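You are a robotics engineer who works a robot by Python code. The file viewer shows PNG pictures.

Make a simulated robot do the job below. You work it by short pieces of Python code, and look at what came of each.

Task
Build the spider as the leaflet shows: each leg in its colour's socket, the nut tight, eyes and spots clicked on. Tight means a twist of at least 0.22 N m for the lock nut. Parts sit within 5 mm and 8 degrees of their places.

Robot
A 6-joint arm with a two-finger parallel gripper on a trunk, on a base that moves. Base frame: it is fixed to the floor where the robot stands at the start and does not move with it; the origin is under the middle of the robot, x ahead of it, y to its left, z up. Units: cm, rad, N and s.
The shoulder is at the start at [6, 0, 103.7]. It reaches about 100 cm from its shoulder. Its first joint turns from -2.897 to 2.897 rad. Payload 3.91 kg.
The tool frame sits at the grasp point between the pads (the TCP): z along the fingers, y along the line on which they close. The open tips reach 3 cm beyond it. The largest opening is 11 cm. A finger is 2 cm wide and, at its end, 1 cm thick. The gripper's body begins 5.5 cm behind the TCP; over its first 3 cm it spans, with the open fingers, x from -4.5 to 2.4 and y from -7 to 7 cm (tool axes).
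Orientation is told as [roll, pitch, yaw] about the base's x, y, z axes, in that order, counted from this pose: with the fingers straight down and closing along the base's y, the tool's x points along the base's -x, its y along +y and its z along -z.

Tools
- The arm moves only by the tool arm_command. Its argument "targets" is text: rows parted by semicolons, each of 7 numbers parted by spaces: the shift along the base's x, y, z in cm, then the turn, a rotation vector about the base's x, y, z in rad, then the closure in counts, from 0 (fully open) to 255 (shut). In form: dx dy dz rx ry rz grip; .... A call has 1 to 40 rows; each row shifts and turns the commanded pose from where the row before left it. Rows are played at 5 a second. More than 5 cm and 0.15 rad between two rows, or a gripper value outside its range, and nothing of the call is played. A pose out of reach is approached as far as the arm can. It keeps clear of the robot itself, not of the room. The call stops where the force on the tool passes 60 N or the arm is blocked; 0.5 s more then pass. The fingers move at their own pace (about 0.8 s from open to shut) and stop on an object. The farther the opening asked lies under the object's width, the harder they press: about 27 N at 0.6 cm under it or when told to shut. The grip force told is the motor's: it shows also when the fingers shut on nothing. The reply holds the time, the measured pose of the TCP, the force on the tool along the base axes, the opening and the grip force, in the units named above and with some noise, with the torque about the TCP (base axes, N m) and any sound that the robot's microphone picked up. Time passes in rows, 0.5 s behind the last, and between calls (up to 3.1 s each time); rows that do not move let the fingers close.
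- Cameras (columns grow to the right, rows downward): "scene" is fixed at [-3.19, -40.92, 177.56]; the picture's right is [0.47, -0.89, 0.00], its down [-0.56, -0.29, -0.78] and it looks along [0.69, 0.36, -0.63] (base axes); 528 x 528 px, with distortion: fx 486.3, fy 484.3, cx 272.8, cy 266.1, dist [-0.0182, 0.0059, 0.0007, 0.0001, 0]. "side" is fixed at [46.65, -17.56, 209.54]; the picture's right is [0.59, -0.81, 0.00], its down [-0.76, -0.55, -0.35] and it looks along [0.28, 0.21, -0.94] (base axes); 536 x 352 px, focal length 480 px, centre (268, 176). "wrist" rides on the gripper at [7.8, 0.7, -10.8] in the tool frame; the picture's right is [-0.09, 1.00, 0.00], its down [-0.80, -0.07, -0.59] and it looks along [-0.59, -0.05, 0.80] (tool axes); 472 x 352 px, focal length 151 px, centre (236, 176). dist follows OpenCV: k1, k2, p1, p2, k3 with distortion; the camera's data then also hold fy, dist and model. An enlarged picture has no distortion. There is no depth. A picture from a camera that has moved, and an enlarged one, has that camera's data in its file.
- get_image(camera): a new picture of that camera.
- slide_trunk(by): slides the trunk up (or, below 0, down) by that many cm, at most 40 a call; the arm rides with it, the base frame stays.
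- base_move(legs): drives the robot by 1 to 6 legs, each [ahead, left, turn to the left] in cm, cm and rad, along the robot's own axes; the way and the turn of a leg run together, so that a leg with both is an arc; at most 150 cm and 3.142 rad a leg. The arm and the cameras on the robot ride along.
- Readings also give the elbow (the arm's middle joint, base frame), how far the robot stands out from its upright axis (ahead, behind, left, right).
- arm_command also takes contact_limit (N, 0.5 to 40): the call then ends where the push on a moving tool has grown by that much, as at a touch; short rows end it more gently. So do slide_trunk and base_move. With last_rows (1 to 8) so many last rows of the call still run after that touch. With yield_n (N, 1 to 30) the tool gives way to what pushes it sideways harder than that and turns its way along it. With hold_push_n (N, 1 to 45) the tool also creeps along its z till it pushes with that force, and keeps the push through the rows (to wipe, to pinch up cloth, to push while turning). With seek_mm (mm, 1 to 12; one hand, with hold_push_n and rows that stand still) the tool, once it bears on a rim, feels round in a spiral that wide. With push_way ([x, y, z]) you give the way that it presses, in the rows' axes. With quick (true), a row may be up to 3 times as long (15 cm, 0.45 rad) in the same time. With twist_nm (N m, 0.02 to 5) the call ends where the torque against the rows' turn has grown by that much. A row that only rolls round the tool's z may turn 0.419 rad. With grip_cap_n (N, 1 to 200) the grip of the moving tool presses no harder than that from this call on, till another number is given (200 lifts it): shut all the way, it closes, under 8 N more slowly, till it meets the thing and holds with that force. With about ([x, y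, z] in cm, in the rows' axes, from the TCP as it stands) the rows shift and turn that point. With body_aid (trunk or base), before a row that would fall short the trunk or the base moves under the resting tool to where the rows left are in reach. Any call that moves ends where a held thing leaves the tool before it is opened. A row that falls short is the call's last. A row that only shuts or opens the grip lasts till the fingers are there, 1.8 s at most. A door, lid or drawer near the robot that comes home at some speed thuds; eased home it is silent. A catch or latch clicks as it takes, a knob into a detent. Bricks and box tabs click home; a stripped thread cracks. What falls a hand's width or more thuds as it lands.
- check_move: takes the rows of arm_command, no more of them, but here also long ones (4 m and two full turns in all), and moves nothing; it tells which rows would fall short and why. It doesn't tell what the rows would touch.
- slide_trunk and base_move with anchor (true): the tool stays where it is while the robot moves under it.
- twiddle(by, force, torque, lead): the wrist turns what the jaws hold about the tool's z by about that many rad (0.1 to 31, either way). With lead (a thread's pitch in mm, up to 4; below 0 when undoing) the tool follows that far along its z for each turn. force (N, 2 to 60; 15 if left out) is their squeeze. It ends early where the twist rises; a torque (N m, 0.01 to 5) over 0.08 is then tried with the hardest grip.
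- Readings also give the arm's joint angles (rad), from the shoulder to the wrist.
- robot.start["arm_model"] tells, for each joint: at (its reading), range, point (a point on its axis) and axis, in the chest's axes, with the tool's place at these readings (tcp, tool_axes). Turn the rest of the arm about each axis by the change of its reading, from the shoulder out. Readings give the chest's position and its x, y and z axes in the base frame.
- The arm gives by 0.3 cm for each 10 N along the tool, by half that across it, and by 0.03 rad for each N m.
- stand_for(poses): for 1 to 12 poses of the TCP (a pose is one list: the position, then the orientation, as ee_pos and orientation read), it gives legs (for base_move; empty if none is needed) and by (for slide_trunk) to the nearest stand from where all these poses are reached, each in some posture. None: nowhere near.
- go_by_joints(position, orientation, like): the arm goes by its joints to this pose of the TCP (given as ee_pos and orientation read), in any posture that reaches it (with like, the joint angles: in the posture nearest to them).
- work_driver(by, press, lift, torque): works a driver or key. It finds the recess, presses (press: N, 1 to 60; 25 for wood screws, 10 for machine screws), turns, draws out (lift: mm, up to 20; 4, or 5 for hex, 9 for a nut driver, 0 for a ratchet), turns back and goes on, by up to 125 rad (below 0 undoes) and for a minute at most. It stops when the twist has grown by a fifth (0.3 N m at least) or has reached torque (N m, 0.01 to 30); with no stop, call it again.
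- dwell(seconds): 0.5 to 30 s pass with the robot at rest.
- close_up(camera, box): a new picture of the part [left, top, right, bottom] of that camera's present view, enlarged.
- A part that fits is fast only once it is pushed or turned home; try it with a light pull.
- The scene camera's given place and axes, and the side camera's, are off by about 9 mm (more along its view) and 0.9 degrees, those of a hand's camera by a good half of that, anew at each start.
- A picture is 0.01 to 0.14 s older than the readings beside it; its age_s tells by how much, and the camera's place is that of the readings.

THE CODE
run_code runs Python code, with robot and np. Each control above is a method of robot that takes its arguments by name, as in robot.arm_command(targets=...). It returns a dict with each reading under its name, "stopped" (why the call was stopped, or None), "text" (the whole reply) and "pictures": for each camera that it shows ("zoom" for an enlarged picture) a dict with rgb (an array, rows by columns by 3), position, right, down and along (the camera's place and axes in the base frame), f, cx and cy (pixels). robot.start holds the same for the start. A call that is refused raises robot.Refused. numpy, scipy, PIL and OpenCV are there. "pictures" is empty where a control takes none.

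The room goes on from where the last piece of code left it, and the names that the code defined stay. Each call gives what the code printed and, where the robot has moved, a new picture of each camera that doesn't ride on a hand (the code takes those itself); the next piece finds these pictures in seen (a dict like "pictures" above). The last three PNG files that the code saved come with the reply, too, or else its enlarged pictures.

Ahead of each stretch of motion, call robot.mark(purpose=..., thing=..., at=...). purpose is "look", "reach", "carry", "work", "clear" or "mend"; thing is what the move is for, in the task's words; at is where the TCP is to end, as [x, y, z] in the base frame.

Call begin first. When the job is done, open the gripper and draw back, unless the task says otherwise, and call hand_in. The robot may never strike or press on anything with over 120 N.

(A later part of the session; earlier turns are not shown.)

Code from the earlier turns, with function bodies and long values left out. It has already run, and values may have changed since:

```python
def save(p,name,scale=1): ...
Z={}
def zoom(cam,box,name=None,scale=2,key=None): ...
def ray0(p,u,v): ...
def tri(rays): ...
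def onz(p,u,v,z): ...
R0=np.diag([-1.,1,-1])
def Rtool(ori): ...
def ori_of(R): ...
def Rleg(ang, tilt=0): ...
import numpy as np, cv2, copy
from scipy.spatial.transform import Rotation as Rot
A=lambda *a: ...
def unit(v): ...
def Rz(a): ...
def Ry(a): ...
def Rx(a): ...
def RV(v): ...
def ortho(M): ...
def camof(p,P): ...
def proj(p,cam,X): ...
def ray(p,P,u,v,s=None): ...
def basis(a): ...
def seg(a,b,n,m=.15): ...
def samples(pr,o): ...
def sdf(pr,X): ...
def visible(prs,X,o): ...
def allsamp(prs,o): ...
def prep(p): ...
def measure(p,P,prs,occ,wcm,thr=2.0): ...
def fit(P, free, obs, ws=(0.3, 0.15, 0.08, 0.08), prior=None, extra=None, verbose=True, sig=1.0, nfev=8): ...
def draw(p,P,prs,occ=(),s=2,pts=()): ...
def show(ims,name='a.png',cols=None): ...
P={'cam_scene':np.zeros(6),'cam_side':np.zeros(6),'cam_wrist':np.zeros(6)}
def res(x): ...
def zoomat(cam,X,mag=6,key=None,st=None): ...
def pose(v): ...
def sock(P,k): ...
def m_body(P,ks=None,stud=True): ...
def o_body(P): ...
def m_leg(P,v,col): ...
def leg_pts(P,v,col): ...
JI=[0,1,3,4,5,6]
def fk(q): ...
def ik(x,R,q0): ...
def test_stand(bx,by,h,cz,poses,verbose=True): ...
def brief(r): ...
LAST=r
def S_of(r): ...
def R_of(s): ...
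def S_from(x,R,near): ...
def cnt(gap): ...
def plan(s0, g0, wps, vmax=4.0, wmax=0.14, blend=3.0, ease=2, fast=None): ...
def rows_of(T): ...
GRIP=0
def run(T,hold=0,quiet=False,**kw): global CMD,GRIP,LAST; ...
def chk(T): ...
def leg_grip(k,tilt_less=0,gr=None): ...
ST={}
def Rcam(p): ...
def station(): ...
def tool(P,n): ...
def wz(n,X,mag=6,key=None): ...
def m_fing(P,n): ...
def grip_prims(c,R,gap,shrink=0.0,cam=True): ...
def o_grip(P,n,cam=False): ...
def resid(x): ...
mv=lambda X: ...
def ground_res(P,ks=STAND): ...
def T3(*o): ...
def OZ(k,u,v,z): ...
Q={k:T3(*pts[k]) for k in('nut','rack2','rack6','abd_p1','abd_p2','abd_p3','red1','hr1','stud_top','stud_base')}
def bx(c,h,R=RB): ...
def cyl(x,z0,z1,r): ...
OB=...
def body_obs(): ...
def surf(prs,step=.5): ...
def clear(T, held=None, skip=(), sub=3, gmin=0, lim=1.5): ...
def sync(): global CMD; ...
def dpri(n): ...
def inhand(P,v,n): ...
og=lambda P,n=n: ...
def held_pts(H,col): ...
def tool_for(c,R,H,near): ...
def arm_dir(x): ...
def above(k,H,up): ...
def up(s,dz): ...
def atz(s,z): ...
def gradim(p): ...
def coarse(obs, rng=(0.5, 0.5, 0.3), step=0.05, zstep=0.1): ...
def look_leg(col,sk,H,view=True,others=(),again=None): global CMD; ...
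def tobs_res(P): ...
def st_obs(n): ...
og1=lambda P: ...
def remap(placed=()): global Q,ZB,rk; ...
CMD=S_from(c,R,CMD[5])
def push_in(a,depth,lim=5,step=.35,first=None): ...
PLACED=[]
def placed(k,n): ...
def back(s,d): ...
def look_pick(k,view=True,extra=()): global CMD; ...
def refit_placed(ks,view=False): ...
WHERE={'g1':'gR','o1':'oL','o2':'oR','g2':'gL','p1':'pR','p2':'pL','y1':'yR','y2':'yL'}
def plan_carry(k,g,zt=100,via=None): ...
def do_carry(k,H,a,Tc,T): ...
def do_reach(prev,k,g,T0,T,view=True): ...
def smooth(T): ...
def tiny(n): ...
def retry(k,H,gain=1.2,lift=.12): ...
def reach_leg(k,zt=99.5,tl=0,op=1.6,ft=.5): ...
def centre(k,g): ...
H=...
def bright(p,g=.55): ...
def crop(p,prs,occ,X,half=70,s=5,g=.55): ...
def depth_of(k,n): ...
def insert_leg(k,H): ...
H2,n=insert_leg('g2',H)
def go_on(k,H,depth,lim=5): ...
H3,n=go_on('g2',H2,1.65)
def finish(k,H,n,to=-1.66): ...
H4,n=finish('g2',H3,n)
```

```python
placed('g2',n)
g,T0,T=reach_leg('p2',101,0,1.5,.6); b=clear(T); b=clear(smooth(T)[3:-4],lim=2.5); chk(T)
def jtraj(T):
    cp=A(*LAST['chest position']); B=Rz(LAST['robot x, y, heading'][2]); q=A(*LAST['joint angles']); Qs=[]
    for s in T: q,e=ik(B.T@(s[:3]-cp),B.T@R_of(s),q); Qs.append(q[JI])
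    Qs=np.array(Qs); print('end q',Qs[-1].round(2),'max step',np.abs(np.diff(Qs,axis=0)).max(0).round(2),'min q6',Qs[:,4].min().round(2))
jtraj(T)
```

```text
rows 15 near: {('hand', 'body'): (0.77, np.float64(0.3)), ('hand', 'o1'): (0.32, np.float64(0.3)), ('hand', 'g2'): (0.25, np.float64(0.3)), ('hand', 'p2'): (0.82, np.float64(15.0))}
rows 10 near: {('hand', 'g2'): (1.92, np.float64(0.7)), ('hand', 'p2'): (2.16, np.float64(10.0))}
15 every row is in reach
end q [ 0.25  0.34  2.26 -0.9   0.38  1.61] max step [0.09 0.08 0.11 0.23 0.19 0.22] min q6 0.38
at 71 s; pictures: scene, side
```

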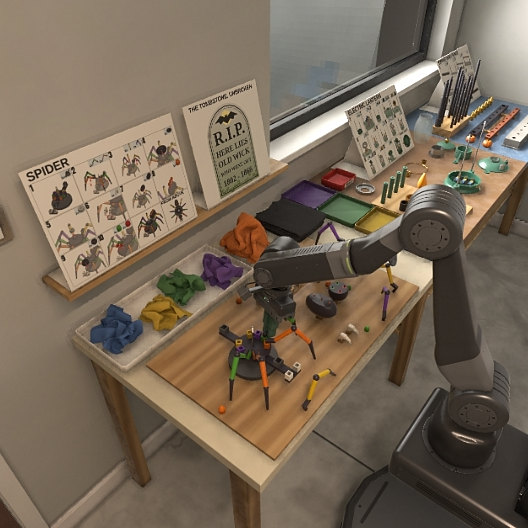

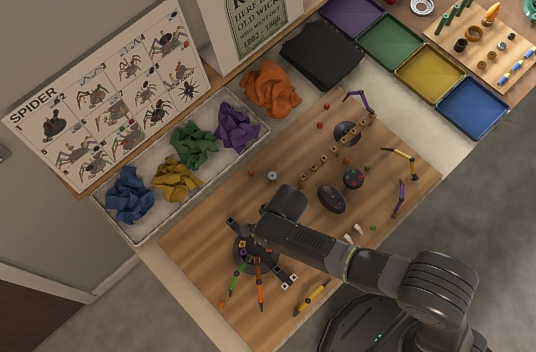

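```python
def reach_leg(k,zt=99.5,tl=0,op=1.55,ft=.6):
    g=leg_grip(k,tl); T0=np.array([np.r_[CMD,GRIP],np.r_[CMD,cnt(op)]]); p=back(g,3.5); p[4]=g[4]*(.5+ft/2); h=atz(p,max(zt-3,p[2]+1)); h[4]=g[4]*ft
    T=plan(CMD,cnt(op),[(atz(CMD,zt),cnt(op+.1),4),(h,cnt(3.3),4),(p,cnt(3.3),3),(g,cnt(3))],wmax=.147)
    return g,T0,T
def step_pick(prev,k,zt=101,tl=0):
    g,T0,T=reach_leg(k,zt,tl); b=clear(smooth(T)[3:-4],lim=2.5); assert all(v[0]>1.0 for v in b.values())
    n=do_reach(prev,k,g,T0,T,view=False)
    if np.abs(inhand(P,P[k],n)[0][1])>.2: n=centre(k,g)
    H,a,Tc,T,b=plan_carry(k,g,zt=102); b=clear(smooth(T)[3:-5],held_pts(H,k),gmin=.92,lim=3); chk(T)
    x=P[k][:3]; w=wz(n,x+A(0,0,.5),4); show([draw(w,P,m_leg(P,P[k],k)+m_fing(P,n),o_grip(P,n),1.2)],'a.png')
    return H,a,Tc,T
H,a,Tc,T=step_pick('g2','p2')
```

```text
rows 10 near: {('hand', 'g2'): (1.92, np.float64(0.7)), ('hand', 'p2'): (2.16, np.float64(10.0))}
open 1.53
{'stopped': None, 'clock': 76.8, 'ee_pos': [95.33, -24.11, 85.76], 'orientation': [-0.011, -0.424, 0.351], 'wrist_force': [0.9, 0.3, 0.5], 'wrist_torque': [0.0, -0.04, 0.04], 'finger_gap': 3.05, 'grasp_force': 0.0, 'joint angles': [0.237, 0.34, 0.0, 2.264, -0.932, 0.386, 1.649]}
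["joints allow a turn about the tool's z of: [1.396, -4.538]"]
rows 15 meas-aim [-0.067 -0.164 -0.288 -0.011 -0.002  0.007]
leg in scene: off (np.float64(3.11), 3)
wr:76/88 0.44px
d [-0.065  0.048 -0.02   0.001  0.    -0.   ] off aim [-0.268 -0.153 -0.184 -0.01  -0.001  0.006]
leg in hand [-1.001  0.083 -3.105] [ 0.432  0.084 -0.31 ]
sc:145/156 0.50px | si:156/164 0.24px
g2 hip in socket frame [-0.04  -0.019  0.039] [ 0.44   0.158 -0.186]
rows 17 near: {('held', 'board'): (0.21, np.float64(0.3)), ('held', 'g2'): (1.12, np.float64(16.7)), ('held', 'body'): (0.5, np.float64(17.0)), ('hand', 'g2'): (1.49, np.float64(17.0))}
rows 11 near: {('held', 'y1'): (2.4, np.float64(0.3)), ('held', 'g2'): (2.53, np.float64(10.3))}
17 every row is in reach
at 77 s; pictures: scene, side, a.png
```

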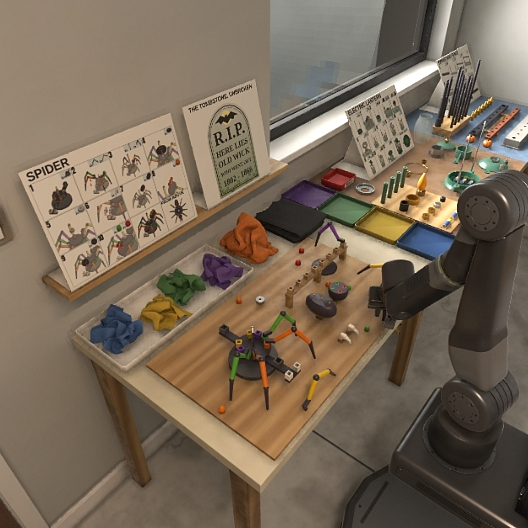

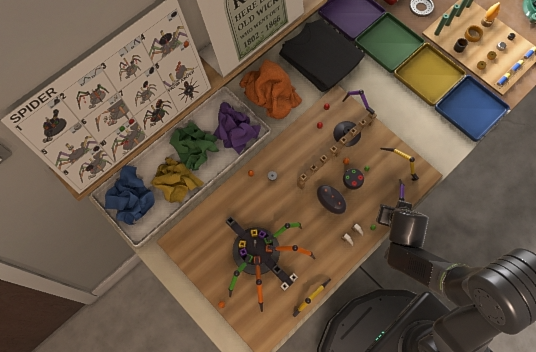

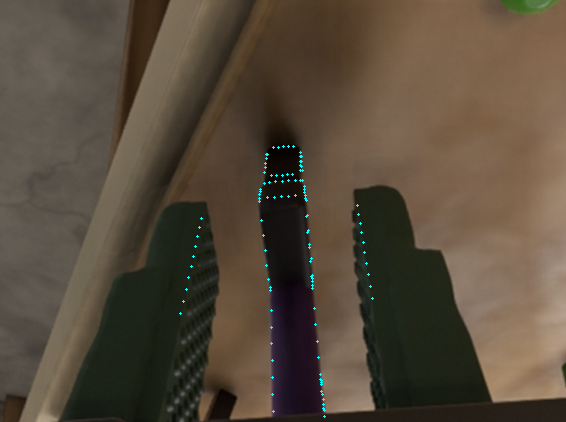

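```python
H,n=do_carry('p2',H,a,Tc,T)
```

```text
gap 0.92 27.2 [-0.8, 0.4, -0.1] None
{'stopped': None, 'clock': 81.7, 'ee_pos': [71.07, 1.95, 93.27], 'orientation': [0.002, -0.007, 0.132], 'wrist_force': [-0.2, 0.5, -0.9], 'wrist_torque': [0.06, 0.02, -0.03], 'finger_gap': 0.92, 'grasp_force': 27.6, 'joint angles': [-0.328, 0.606, 0.0, 1.33, -0.005, 1.203, 1.585]}
["joints allow a turn about the tool's z of: [1.396, -4.538]"]
rows 17 meas-aim [ 0.186  0.159 -0.23   0.002 -0.007  0.002]
wr:143/149 0.39px | wr:422/458 0.38px
coarse [-0.05 -0.15  0.  ] 1.23 body in scene 0.26 d [ 0.023  0.108 -0.042  0.001 -0.003 -0.001]
wr:40/65 0.85px | wr:69/72 0.29px | sc:84/95 0.20px
in hand [-1.296 -0.015 -3.043] [-0.899  0.923 -0.38 ] sd [0.011 0.003 0.021]
peg end in socket frame [0.467 0.051 0.459] turn [-0.68   0.52  -0.388]
off aim [ 0.394  0.126 -0.139  0.004 -0.007 -0.   ]
at 82 s; pictures: scene, side, a.png
```

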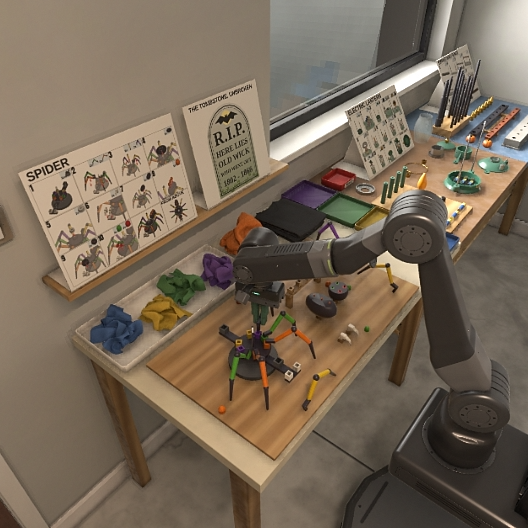

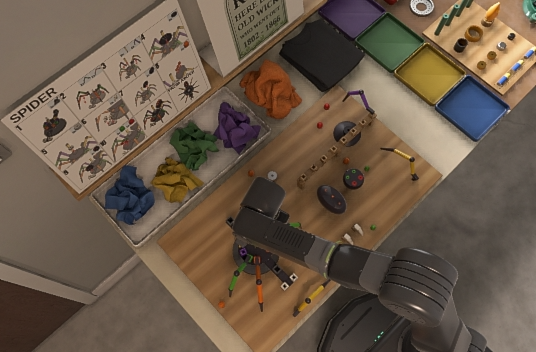

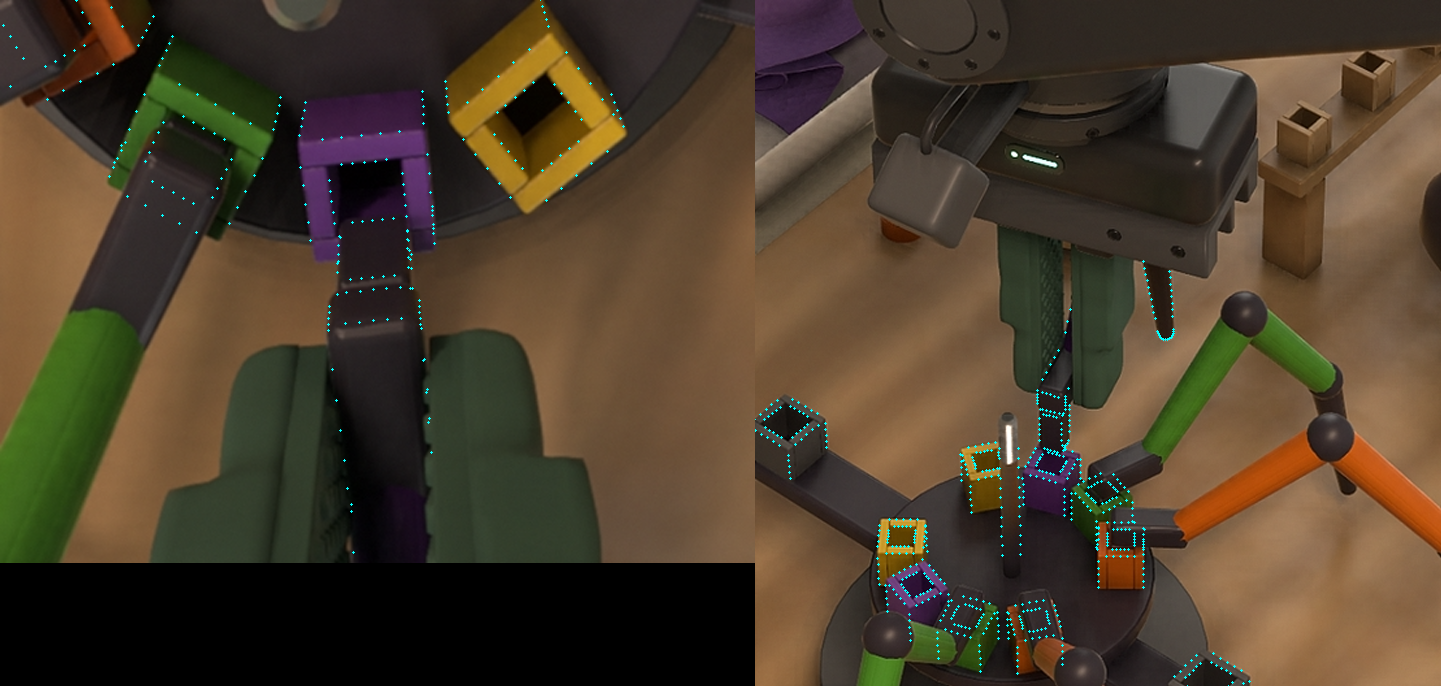

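```python
def off_of(k,n): c,R=sock(P,WHERE[k]); return R.T@(leg_pts(P,ST[n]['held'],k)['peg']-c)
def insert2(k,H,n):
    if np.abs(off_of(k,n)[:2]).max()>.15:
        a=above(WHERE[k],H,.2); r=run(np.array([np.r_[s,GRIP] for s in(CMD.copy(),up(a,.15),a)]),contact_limit=5,quiet=True)
        H,n=look_leg(k[0],WHERE[k],H,view=False,others=PLACED)
        c,R=sock(P,WHERE[k]); o=off_of(k,n); d=-(R@o); a=CMD+A(d[0],d[1],0,0,0,0); h=o[2]
    else: a=above(WHERE[k],H,.3); h=.3
    D=h+1.72; S=[CMD.copy(),a]+[up(a,-D*i/6) for i in range(1,7)]
    r=run(np.array([np.r_[s,GRIP] for s in S]),contact_limit=7,quiet=True); print(r['stopped'] and r['stopped'][:18],r['wrist_force'],r['ee_pos'],r['finger_gap'])
    H2,n=look_leg(k[0],WHERE[k],H,view=False,others=PLACED); tiny(n); return H2,n
H2,n=insert2('p2',H,n)
```

```text
wr:148/162 0.40px | wr:443/476 0.32px
coarse [-0.1  -0.15 -0.1 ] 1.17 body in scene 0.36 d [ 0.067  0.124  0.059  0.002 -0.004  0.001]
wr:29/65 1.64px | wr:69/72 0.34px | sc:88/93 0.25px
in hand [-1.277 -0.014 -3.084] [-0.7    0.909 -0.509] sd [0.012 0.004 0.022]
peg end in socket frame [-0.014  0.023  0.291] turn [ 0.068  0.269 -0.012]
None [1.2, 2.5, 2.2] [70.67, 1.65, 91.37] 0.92
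wr:143/167 0.47px | wr:410/454 0.30px
coarse [-0.1 -0.2 -0.1] 1.24 body in scene 0.25 d [ 0.059  0.194  0.039  0.002 -0.003 -0.   ]
wr:24/47 1.15px | wr:46/54 0.87px | sc:58/66 0.27px
in hand [-1.316  0.003 -3.092] [-0.352  0.821 -0.734] sd [0.015 0.006 0.029]
peg end in socket frame [-0.026  0.003 -1.53 ] turn [ 0.584 -0.058 -0.285]
at 85 s; pictures: scene, side, a.png
```

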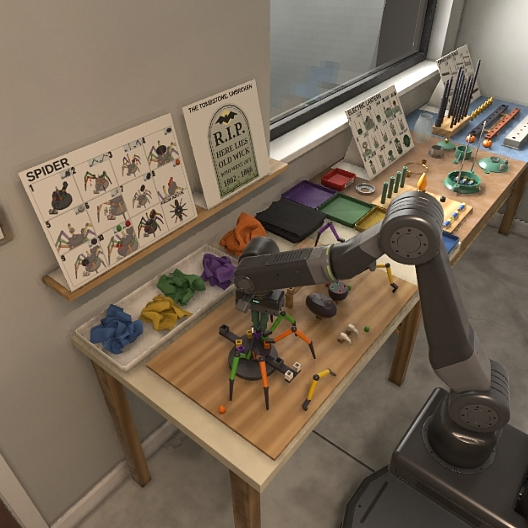

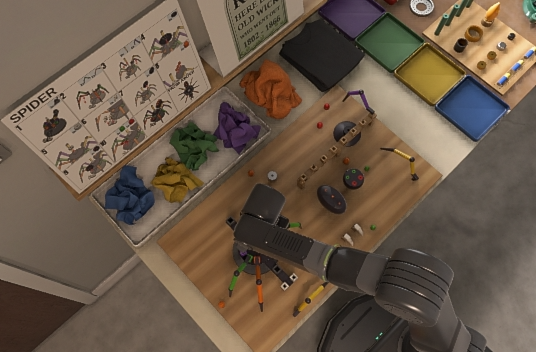

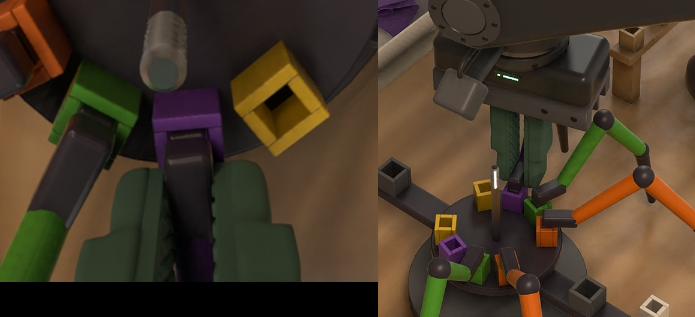

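```python
placed('p2',n)
g,T0,T=reach_leg('y2',101); b=clear(T); jtraj(T)
assert all(v[0]>.9 for k,v in b.items() if k[1] not in('p2','g2','body','y2'))
assert 'every row' in robot.check_move(targets='; '.join(rows_of(T)))['text']
H,a,Tc,T=step_pick('p2','y2')
```

```text
rows 13 near: {('hand', 'body'): (0.62, np.float64(0.3)), ('hand', 'g2'): (0.34, np.float64(0.3)), ('hand', 'p2'): (0.27, np.float64(0.7)), ('hand', 'y2'): (1.03, np.float64(13.0)), ('hand', 'o2'): (1.34, np.float64(13.0))}
end q [-0.87  0.52  1.83 -0.27  1.09  2.6 ] max step [0.09 0.07 0.09 0.03 0.09 0.15] min q6 1.09
rows 8 near: {('hand', 'body'): (2.44, np.float64(0.7)), ('hand', 'y2'): (2.31, np.float64(8.0))}
open 1.55
{'stopped': None, 'clock': 89.2, 'ee_pos': [58.31, -16.88, 85.87], 'orientation': [-0.001, -0.365, -0.19], 'wrist_force': [0.2, -0.1, -0.4], 'wrist_torque': [0.02, -0.01, 0.01], 'finger_gap': 3.03, 'grasp_force': 0.0, 'joint angles': [-0.869, 0.531, 0.0, 1.82, -0.26, 1.089, 2.602]}
["joints allow a turn about the tool's z of: [0.349, -5.585]"]
rows 13 meas-aim [-0.293 -0.202 -0.226 -0.002  0.005 -0.002]
leg in scene: off (np.float64(1.24), 111)
wr:76/81 0.53px
d [-0.019  0.232  0.038  0.     0.002  0.005] off aim [-0.287  0.159 -0.09   0.002  0.007  0.001]
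leg in hand [-1.004 -0.109 -3.186] [-0.126 -0.422 -0.046]
sc:152/158 0.35px | si:144/152 0.31px
p2 hip in socket frame [-0.048 -0.05   0.084] [0.165 0.22  0.035]
rows 14 near: {('held', 'board'): (0.27, np.float64(0.3)), ('held', 'g2'): (0.78, np.float64(7.7)), ('held', 'p2'): (0.34, np.float64(9.0)), ('held', 'body'): (0.5, np.float64(14.0)), ('hand', 'p2'): (1.46, np.float64(14.0))}
rows 8 near: {('held', 'o1'): (2.2, np.float64(4.3)), ('held', 'g2'): (0.65, np.float64(5.3)), ('held', 'p2'): (0.43, np.float64(6.7))}
14 every row is in reach
at 89 s; pictures: scene, side, a.png
```

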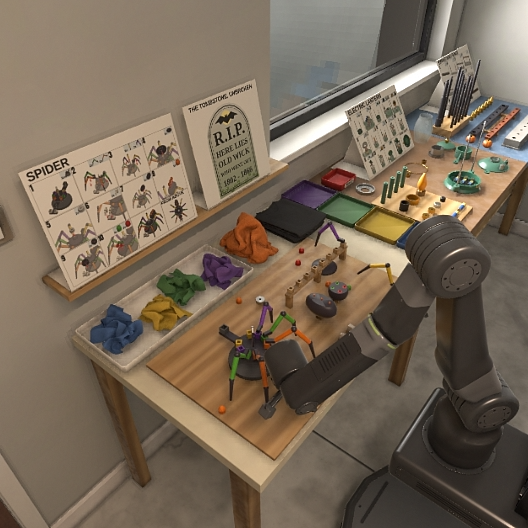

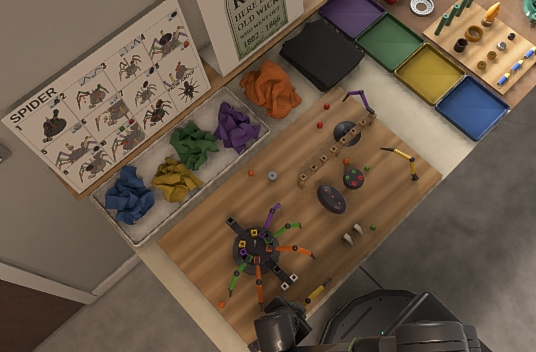

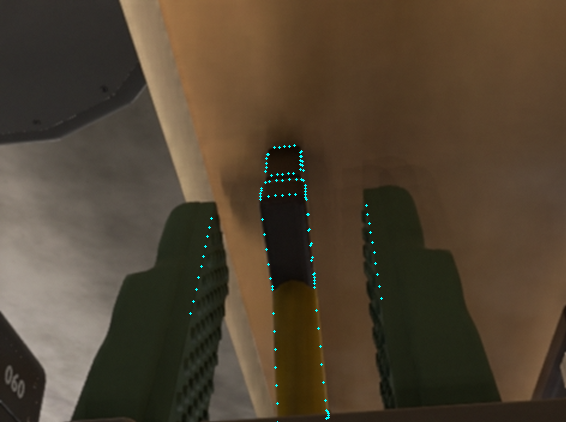

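```python
g=leg_grip('y2'); H,a,Tc,T,b=plan_carry('y2',g,zt=105.5); b=clear(smooth(T)[3:-5],held_pts(H,'y'),gmin=.92,lim=3)
assert all(v[0]>1.2 for v in b.values())
H,n=do_carry('y2',H,a,Tc,T)
```

```text
rows 16 near: {('held', 'board'): (0.26, np.float64(0.3)), ('held', 'p2'): (1.14, np.float64(16.0)), ('held', 'body'): (0.5, np.float64(16.0)), ('hand', 'p2'): (1.46, np.float64(16.0))}
rows 10 near: {('held', 'g2'): (2.98, np.float64(6.3)), ('held', 'p2'): (2.61, np.float64(7.7))}
gap 0.93 26.7 [0.5, -0.6, 3.4] None
{'stopped': None, 'clock': 95.2, 'ee_pos': [69.79, 4.13, 93.43], 'orientation': [-0.006, 0.002, 0.738], 'wrist_force': [-0.4, -0.8, -0.4], 'wrist_torque': [-0.01, 0.01, -0.04], 'finger_gap': 0.93, 'grasp_force': 26.6, 'joint angles': [-0.346, 0.654, 0.0, 1.244, -0.002, 1.248, 0.995]}
["joints allow a turn about the tool's z of: [1.92, -4.014]"]
rows 16 meas-aim [ 0.135 -0.299 -0.07  -0.006  0.002 -0.003]
wr:101/112 0.40px | wr:370/404 0.35px
coarse [-0.2  -0.15  0.  ] 1.16 body in scene 0.26 d [ 0.17   0.125 -0.01   0.    -0.003  0.   ]
wr:47/62 0.77px | wr:67/69 0.43px | sc:54/62 0.48px
in hand [-1.311  0.001 -3.027] [ 0.828  2.027 -0.199] sd [0.012 0.008 0.029]
peg end in socket frame [-0.033 -0.312  0.659] turn [ 0.539  2.023 -0.409]
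off aim [ 0.205 -0.244  0.034 -0.005 -0.    -0.003]
at 95 s; pictures: scene, side, a.png
```

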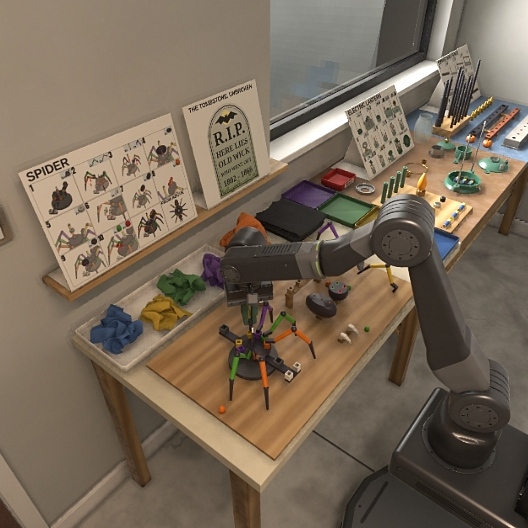

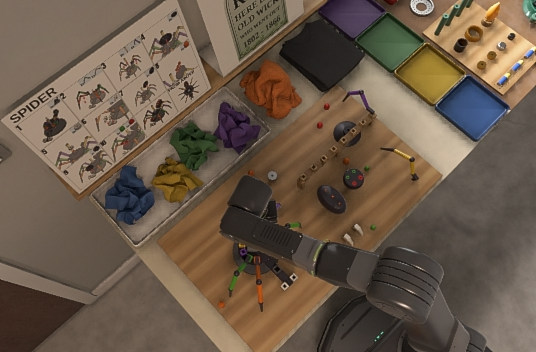

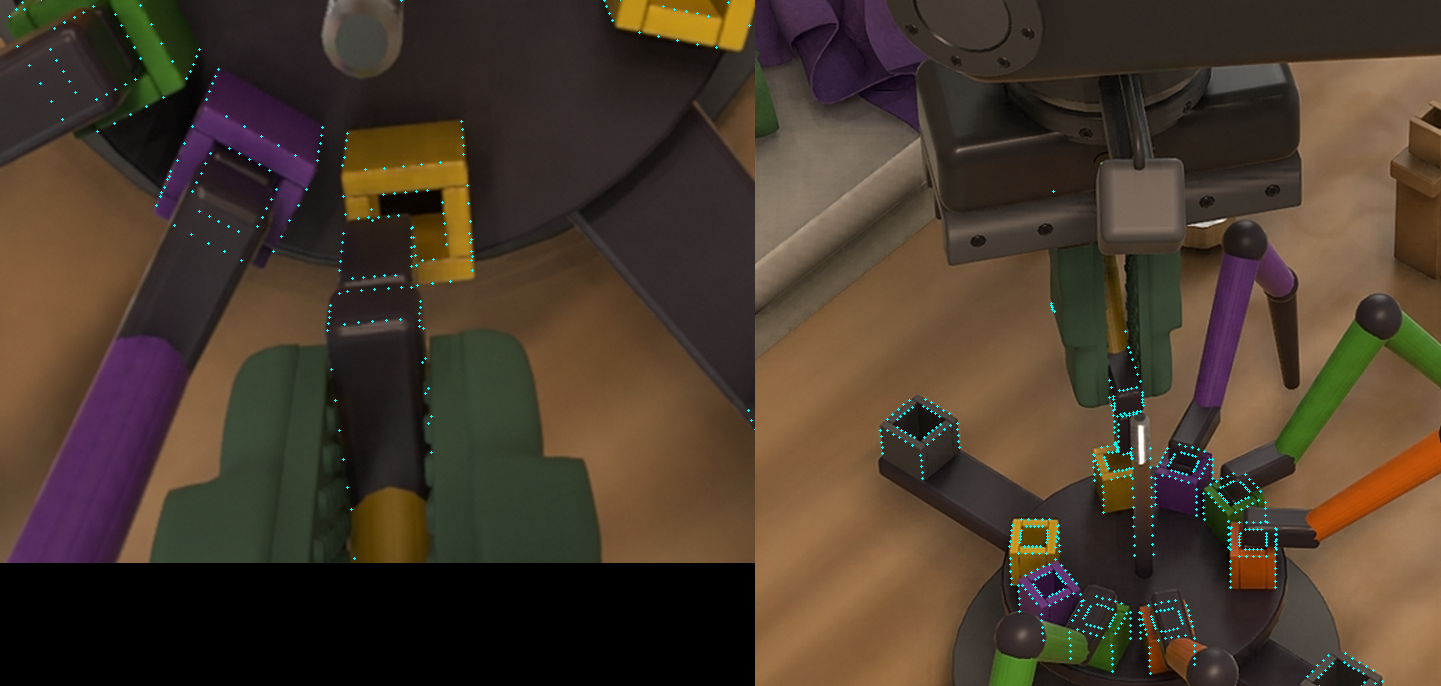

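```python
H=(H[0],Rot.from_euler('xyz',np.radians([.6,1.3,-.3])).as_matrix())
H2,n=insert2('y2',H,n)
```

```text
wr:115/124 0.40px | wr:370/401 0.29px
coarse [-0.05 -0.15  0.  ] 1.16 body in scene 0.29 d [ 0.036  0.076 -0.036  0.004 -0.001 -0.   ]
wr:53/68 0.93px | wr:75/98 0.42px | sc:55/61 0.60px
in hand [-1.322  0.005 -3.106] [ 1.366  5.298 -2.969] sd [0.015 0.01  0.035]
peg end in socket frame [-0.082  0.058  0.043] turn [ 0.794  4.128 -2.672]
None [-2.9, -3.9, 1.9] [69.46, 4.28, 91.28] 0.93
wr:124/134 0.47px | wr:368/392 0.30px
coarse [-0.   -0.15  0.  ] 1.2 body in scene 0.35 d [-0.014  0.147  0.069 -0.001 -0.001 -0.001]
wr:32/43 0.79px | wr:57/73 0.57px | sc:26/28 0.75px
in hand [-1.282 -0.017 -3.43 ] [ 1.142  6.741 -2.845] sd [0.017 0.011 0.038]
peg end in socket frame [-0.098  0.028 -1.904] turn [ 0.409  5.768 -2.557]
at 98 s; pictures: scene, side, a.png
```

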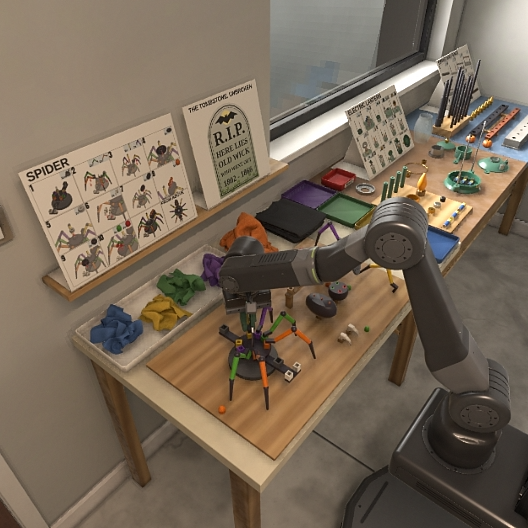

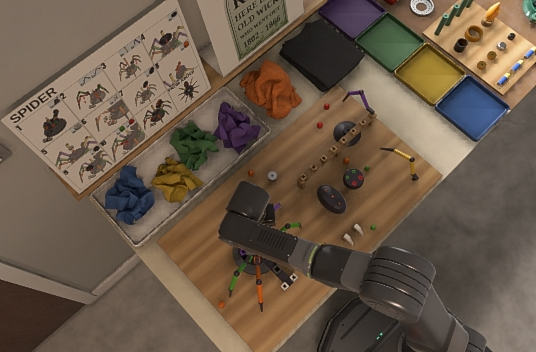

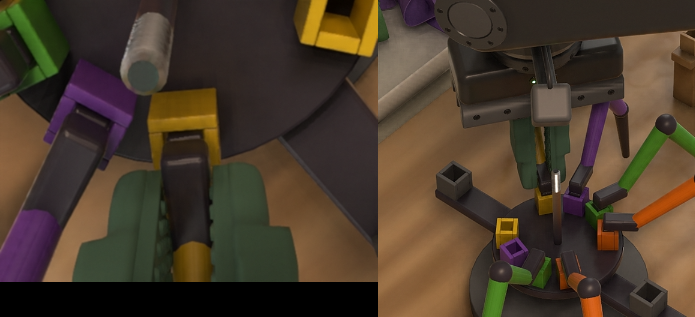

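```python
c,R=sock(P,'yL'); print('hip above socket',CMD[2]-3.1-c[2])
ST[n]['held']=np.r_[c+A(0,0,.1),Rot.from_matrix(R).as_euler('ZYX')]
placed('y2',n)
GR=A(1.35,0,3.15)
g,T0,T=reach_leg('p1',101); b=clear(T); jtraj(T)
assert all(v[0]>.9 for k,v in b.items() if k[1] not in('p2','y2','body','p1','rack'))
assert 'every row' in robot.check_move(targets='; '.join(rows_of(T)))['text']
H,a,Tc,T=step_pick('y2','p1')
```

```text
hip above socket 0.09751872621279745
rows 18 near: {('hand', 'body'): (0.6, np.float64(0.3)), ('hand', 'p2'): (0.44, np.float64(0.3)), ('hand', 'y2'): (0.25, np.float64(0.3)), ('hand', 'p1'): (1.02, np.float64(18.0)), ('hand', 'rack'): (0.81, np.float64(18.0))}
end q [ 0.45  0.93  0.81 -0.    1.4  -0.46] max step [0.07 0.06 0.09 0.   0.09 0.12] min q6 1.2
rows 13 near: {('hand', 'p2'): (2.33, np.float64(1.3)), ('hand', 'p1'): (2.03, np.float64(13.0))}
open 1.54
{'stopped': None, 'clock': 104.3, 'ee_pos': [116.57, -1.97, 90.84], 'orientation': [0.007, -0.002, 1.392], 'wrist_force': [0.4, 0.2, 0.0], 'wrist_torque': [0.01, 0.01, 0.0], 'finger_gap': 3.01, 'grasp_force': 0.1, 'joint angles': [0.456, 0.923, 0.0, 0.834, 0.007, 1.382, -0.463]}
["joints allow a turn about the tool's z of: [3.316, -2.443]"]
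rows 18 meas-aim [-0.178 -0.13  -0.192  0.01  -0.008  0.004]
leg in scene: off (np.float64(0.31), 136)
wr:73/88 0.65px
d [ 0.011  0.113  0.001  0.001  0.    -0.001] off aim [-0.101 -0.013 -0.24   0.011 -0.008  0.002]
leg in hand [-1.343 -0.128 -2.898] [-0.645  0.437 -0.114]
sc:138/146 0.23px | si:130/163 0.41px
y2 hip in socket frame [-0.047  0.038  0.16 ] [-0.072  1.018 -0.119]
rows 20 near: {('hand', 'rack'): (0.78, np.float64(0.3)), ('held', 'board'): (0.94, np.float64(0.3)), ('held', 'rack'): (-0.38, np.float64(0.7)), ('held', 'y2'): (-0.03, np.float64(13.0)), ('held', 'g1'): (1.15, np.float64(20.0)), ('held', 'body'): (0.5, np.float64(20.0)), ('hand', 'g1'): (1.44, np.float64(20.0))}
rows 14 near: {('held', 'y2'): (-0.09, np.float64(10.3)), ('held', 'p2'): (2.61, np.float64(12.0))}
20 every row is in reach
at 104 s; pictures: scene, side, a.png
```

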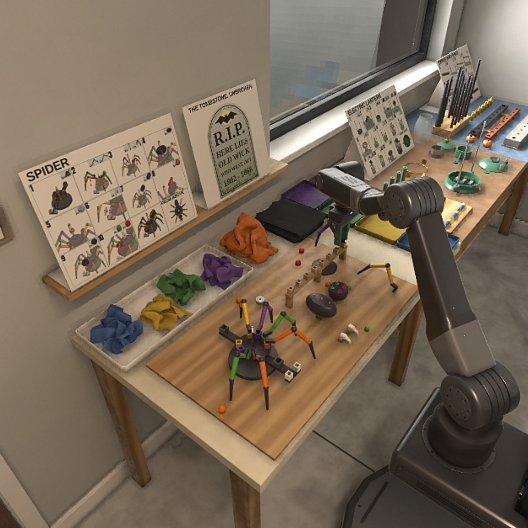

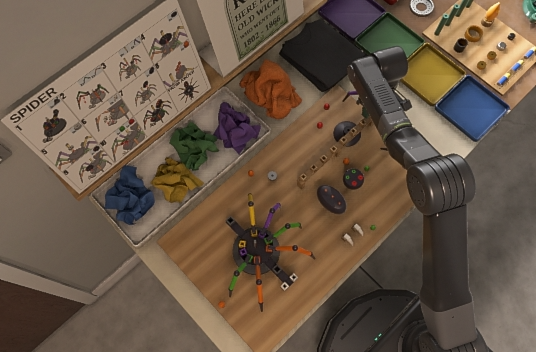

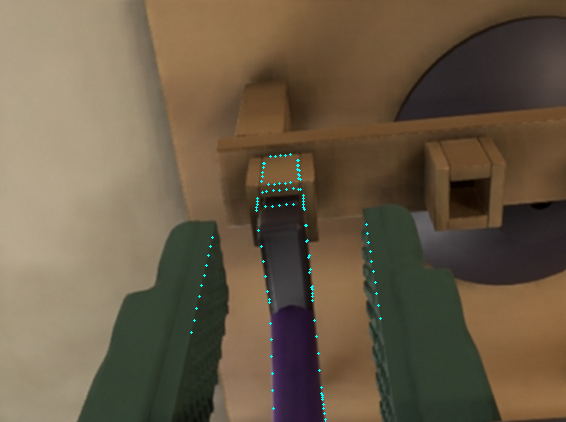

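```python
n=len(ST)-1; dk='d_%d'%n
P['rack']=np.r_[Q['rack2']-(Q['rack6']-Q['rack2'])/4,np.radians(-10.5),4.0]
def m_rack(P): v=P['rack']; R=Rz(v[3]); return [('tube',v[:3]+R[:,0]*v[4]*i,R,.73,.425,1.4) for i in range(8)]
fit(P,['rack'],[(Z[k],m_rack,lambda P:m_leg(P,P['g1_old'],'g')+m_leg(P,P['p1'],'p')) for k in('sc_rack','sc_far','sd_rack')],ws=(.15,.08)); print(P['rack'])
w1=wz(n,P['p1'][:3]+A(-2,0,0),3); ml=lambda P:m_leg(P,P['p1'],'p')+m_rack(P); og=lambda P:o_grip(P,n)
P[dk]=np.zeros(6); sh,qq=coarse([(w1,ml,og)],(.6,.6,.4)); P[dk][:3]=-sh
fit(P,[dk],[(w1,ml,og)],ws=(.1,.06),prior={dk:(np.zeros(6),[.15,.15,.15,.003,.003,.003])})
c,R=tool(P,n); CMD=S_from(c,R,CMD[5]); g=leg_grip('p1'); print(P[dk],CMD-g,inhand(P,P['p1'],n))
s1=zoomat('scene',c,6); show([draw(w1,P,ml(P),og(P),1.6),draw(s1,P,ml(P)+m_fing(P,n),o_grip(P,n,True),1.2)],'a.png')
```

```text
sc:340/344 0.27px | sc:318/324 0.25px | si:390/406 0.13px
[89.041  1.954 87.816 -0.184  3.992]
wr:214/220 0.28px
[-0.064 -0.215  0.14  -0.     0.001  0.   ] [-0.185 -0.35  -0.11   0.011 -0.007  0.003] (array([-0.994, -0.15 , -3.031]), array([-0.642,  0.382, -0.172]))
at 104 s; pictures: a.png
```

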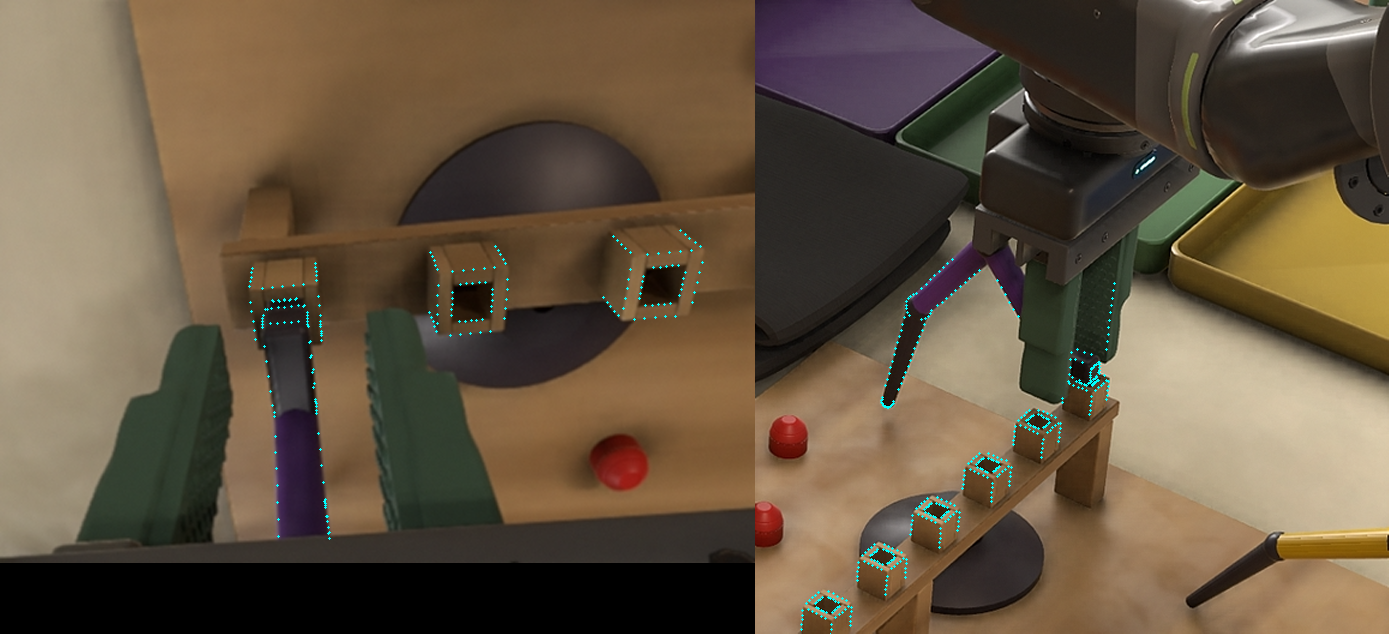

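```python
Z['cap_w']=w1
def o_grip(P,n,cam=False):
    c,R=tool(P,n); o=grip_prims(c,R,ST[n]['gap'],.03,cam)
    o[6]=('box',o[6][1],o[6][2],o[6][3]+A(.15,.2,.35),.05,0)
    if cam: o[7]=('box',o[7][1],o[7][2],o[7][3]+A(.2,0,.8),.05,0); o=[(p[0],p[1],p[2],p[3]+A(.08,0,0),p[4],p[5]) if i<6 else p for i,p in enumerate(o)]
    return o
def plan_carry(k,g,zt=100,via=None):
    c,R=pose(P[k]); Rl=R_of(g)@R0; H=(Rl.T@(c-g[:3]),Rl.T@R); a=above(WHERE[k],H,.55)
    Tc=np.array([np.r_[CMD,GRIP],np.r_[g,GRIP],np.r_[g,cnt(1.6)],np.r_[g,255]])
    l=atz(g,zt); l[4]=g[4]*.7+a[4]*.3
    T=plan(g,255,[(up(g,2.6),255,1.2),(l,255,6)]+(via or [])+[(atz(a,zt),255,4),(a,255)])
    keep=OB.pop(k,None); b=clear(T,held_pts(H,k),gmin=.92)
    return H,a,Tc,T,b
H,a,Tc,T,b=plan_carry('p1',g,zt=105.5); b=clear(smooth(T)[3:-5],held_pts(H,'p'),gmin=.92,lim=3)
assert all(v[0]>1.2 for v in b.values())
assert 'every row' in robot.check_move(targets='; '.join(rows_of(T)))['text']
H,n=do_carry('p1',H,a,Tc,T)
```

```text
rows 22 near: {('hand', 'rack'): (0.77, np.float64(0.3)), ('held', 'board'): (0.94, np.float64(0.3)), ('held', 'rack'): (-0.38, np.float64(0.7)), ('held', 'g1'): (1.15, np.float64(22.0)), ('held', 'body'): (0.55, np.float64(22.0)), ('hand', 'g1'): (1.49, np.float64(22.0))}
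rows 16 near: {('held', 'y2'): (2.04, np.float64(11.3))}
gap 0.91 27.2 [-3.6, 0.5, 1.0] None
{'stopped': None, 'clock': 111.4, 'ee_pos': [61.93, 3.56, 93.5], 'orientation': [-0.007, 0.004, 2.645], 'wrist_force': [0.7, -0.2, 0.3], 'wrist_torque': [0.03, -0.03, 0.03], 'finger_gap': 0.91, 'grasp_force': 26.9, 'joint angles': [-0.487, 0.658, 0.0, 1.236, -0.009, 1.244, -0.766]}
["joints allow a turn about the tool's z of: [3.665, -2.094]"]
rows 22 meas-aim [ 0.094  0.086 -0.05  -0.007  0.004  0.002]
wr:135/149 0.58px | wr:402/429 0.36px
coarse [-0.15 -0.15  0.  ] 1.19 body in scene 0.32 d [ 0.206  0.152 -0.005  0.     0.003 -0.002]
wr:46/61 1.04px | wr:53/66 0.50px | sc:131/133 0.27px
in hand [-1.328  0.009 -3.164] [ 0.71  -0.864 -0.294] sd [0.004 0.004 0.013]
peg end in socket frame [-0.106 -0.369  0.617] turn [ 0.311 -0.789 -0.307]
off aim [ 0.303  0.252  0.08  -0.007  0.001 -0.   ]
at 111 s; pictures: scene, side, a.png
```

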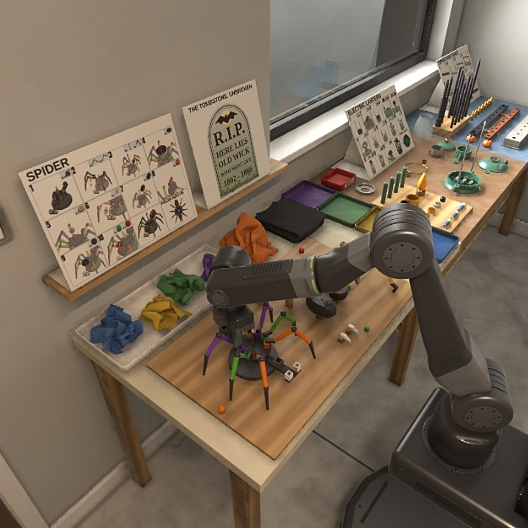

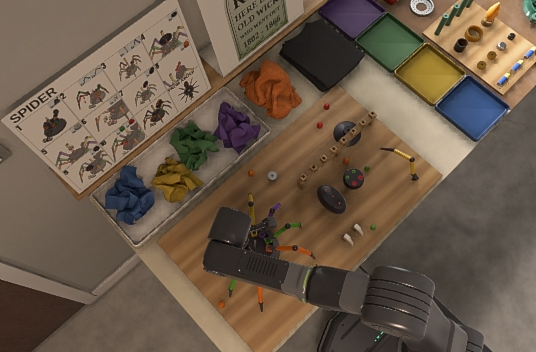

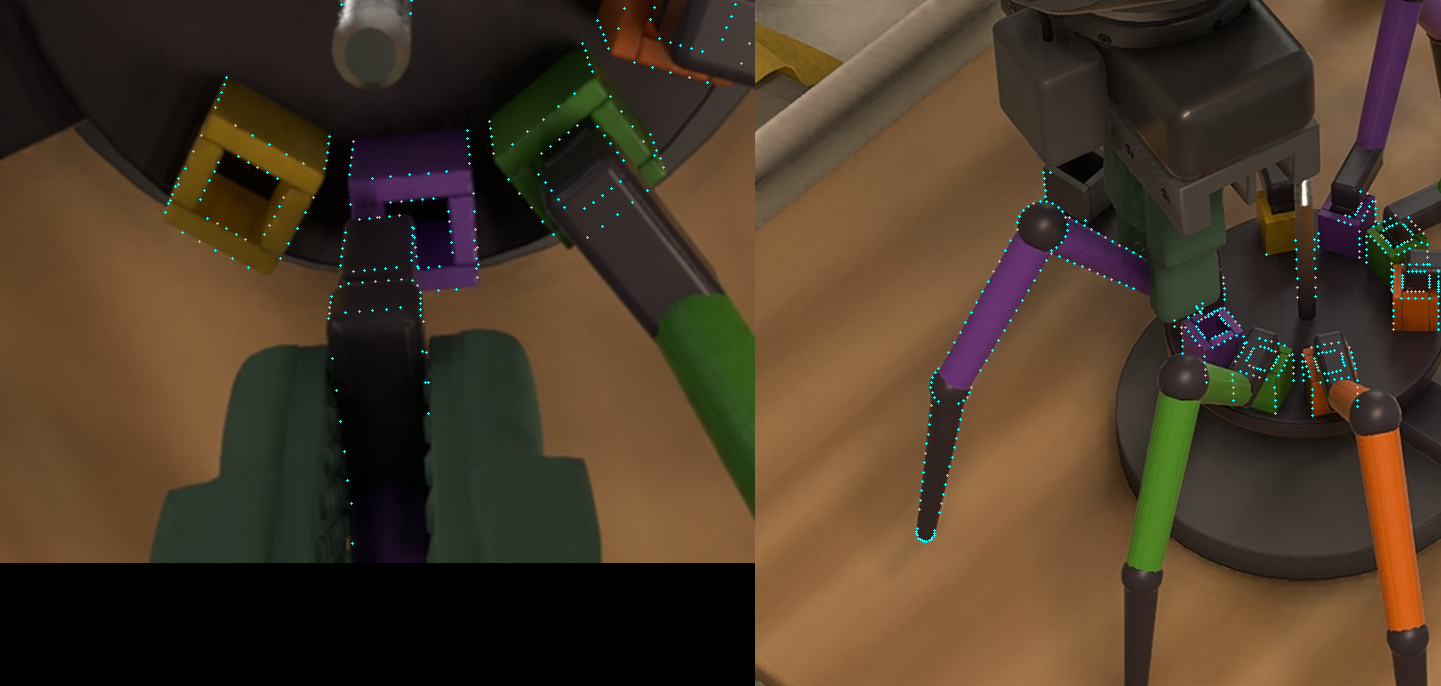

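```python
H2,n=insert2('p1',H,n)
zoomat('side',Q['cap'],6,'cap_sd'); zoomat('side',Q['nut'],6,'nut_sd'); tiny(n)
```

```text
wr:138/149 0.61px | wr:391/418 0.32px
coarse [-0.15 -0.15  0.  ] 1.26 body in scene 0.36 d [ 0.155  0.115  0.069  0.001 -0.    -0.001]
wr:40/61 1.06px | wr:56/66 0.38px | sc:129/132 0.24px
in hand [-1.338  0.013 -3.164] [ 0.788 -0.884 -0.357] sd [0.004 0.004 0.013]
peg end in socket frame [ 0.083 -0.092  0.098] turn [-0.043 -0.37  -0.446]
None [-0.7, 0.2, 3.2] [61.71, 3.21, 91.37] 0.91
wr:129/161 0.65px | wr:384/411 0.40px
coarse [-0.15 -0.15 -0.1 ] 1.22 body in scene 0.37 d [ 0.217  0.137  0.027  0.001  0.004 -0.   ]
wr:21/39 1.36px | wr:34/42 0.93px | sc:113/117 0.18px
in hand [-1.415 -0.005 -3.392] [ 1.312 -0.997 -1.304] sd [0.005 0.006 0.015]
peg end in socket frame [-0.089  0.012 -1.802] turn [ 0.501 -0.676 -1.357]
at 114 s; pictures: scene, side, a.png
```

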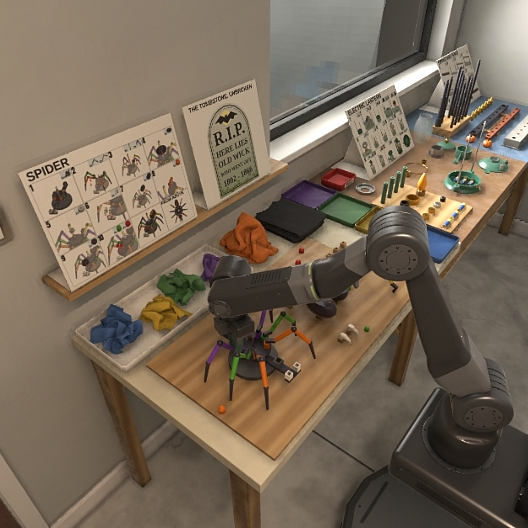

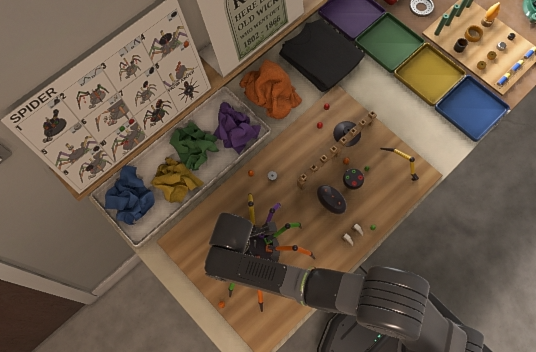

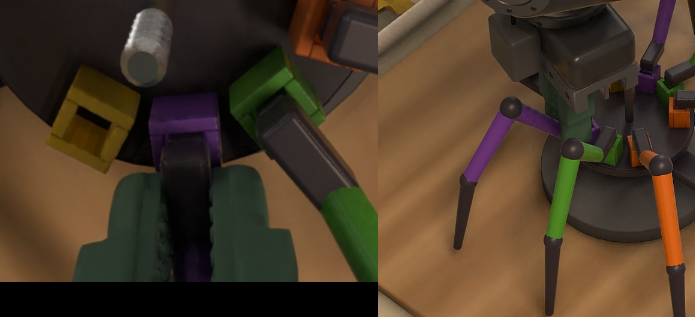

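```python
c,R=sock(P,'pR'); print('hip above socket',CMD[2]-3.164-c[2])
ST[n]['held']=np.r_[c+A(0,0,.1),Rot.from_matrix(R).as_euler('ZYX')]
placed('p1',n)
g,T0,T=reach_leg('y1',101); b=clear(T); jtraj(T)
assert all(v[0]>.9 for k,v in b.items() if k[1] not in('g1','y1','body','p1'))
assert 'every row' in robot.check_move(targets='; '.join(rows_of(T)))['text']
H,a,Tc,T=step_pick('p1','y1')
```

```text
hip above socket 0.07713391706320749
rows 21 near: {('hand', 'body'): (0.65, np.float64(0.3)), ('hand', 'g1'): (0.37, np.float64(0.3)), ('hand', 'p1'): (0.28, np.float64(0.3)), ('hand', 'y1'): (1.03, np.float64(21.0))}
end q [ 0.71  0.5   1.73  0.37  0.65 -0.93] max step [0.1  0.06 0.08 0.07 0.13 0.07] min q6 0.65
rows 16 near: {('hand', 'body'): (2.49, np.float64(0.7)), ('hand', 'y1'): (2.35, np.float64(16.0))}
open 1.49
{'stopped': None, 'clock': 120.3, 'ee_pos': [108.86, -23.44, 85.79], 'orientation': [-0.004, -0.358, 1.349], 'wrist_force': [-0.3, 0.5, -0.6], 'wrist_torque': [0.0, -0.01, 0.03], 'finger_gap': 3.03, 'grasp_force': 0.1, 'joint angles': [0.707, 0.506, 0.0, 1.737, 0.365, 0.644, -0.932]}
["joints allow a turn about the tool's z of: [3.84, -2.094]"]
rows 21 meas-aim [ 0.029 -0.224 -0.341  0.001  0.009  0.005]
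leg in scene: off (np.float64(0.29), 140)
wr:70/79 0.40px
d [-0.053 -0.024 -0.114 -0.     0.     0.003] off aim [-0.083 -0.22  -0.433  0.001  0.011  0.007]
leg in hand [-0.946 -0.037 -2.84 ] [-0.212 -0.634 -0.354]
sc:142/152 0.27px | si:157/166 0.23px
p1 hip in socket frame [-0.024 -0.006  0.086] [-0.06   0.367  0.111]
rows 21 near: {('held', 'board'): (0.29, np.float64(0.3)), ('held', 'y2'): (-0.18, np.float64(14.3)), ('held', 'p1'): (1.1, np.float64(20.7)), ('held', 'body'): (0.55, np.float64(21.0)), ('hand', 'p1'): (1.48, np.float64(21.0))}
rows 15 near: {('held', 'p2'): (2.81, np.float64(11.0)), ('held', 'y2'): (-0.25, np.float64(12.0)), ('held', 'g2'): (2.63, np.float64(12.3))}
21 every row is in reach
at 120 s; pictures: scene, side, a.png
```

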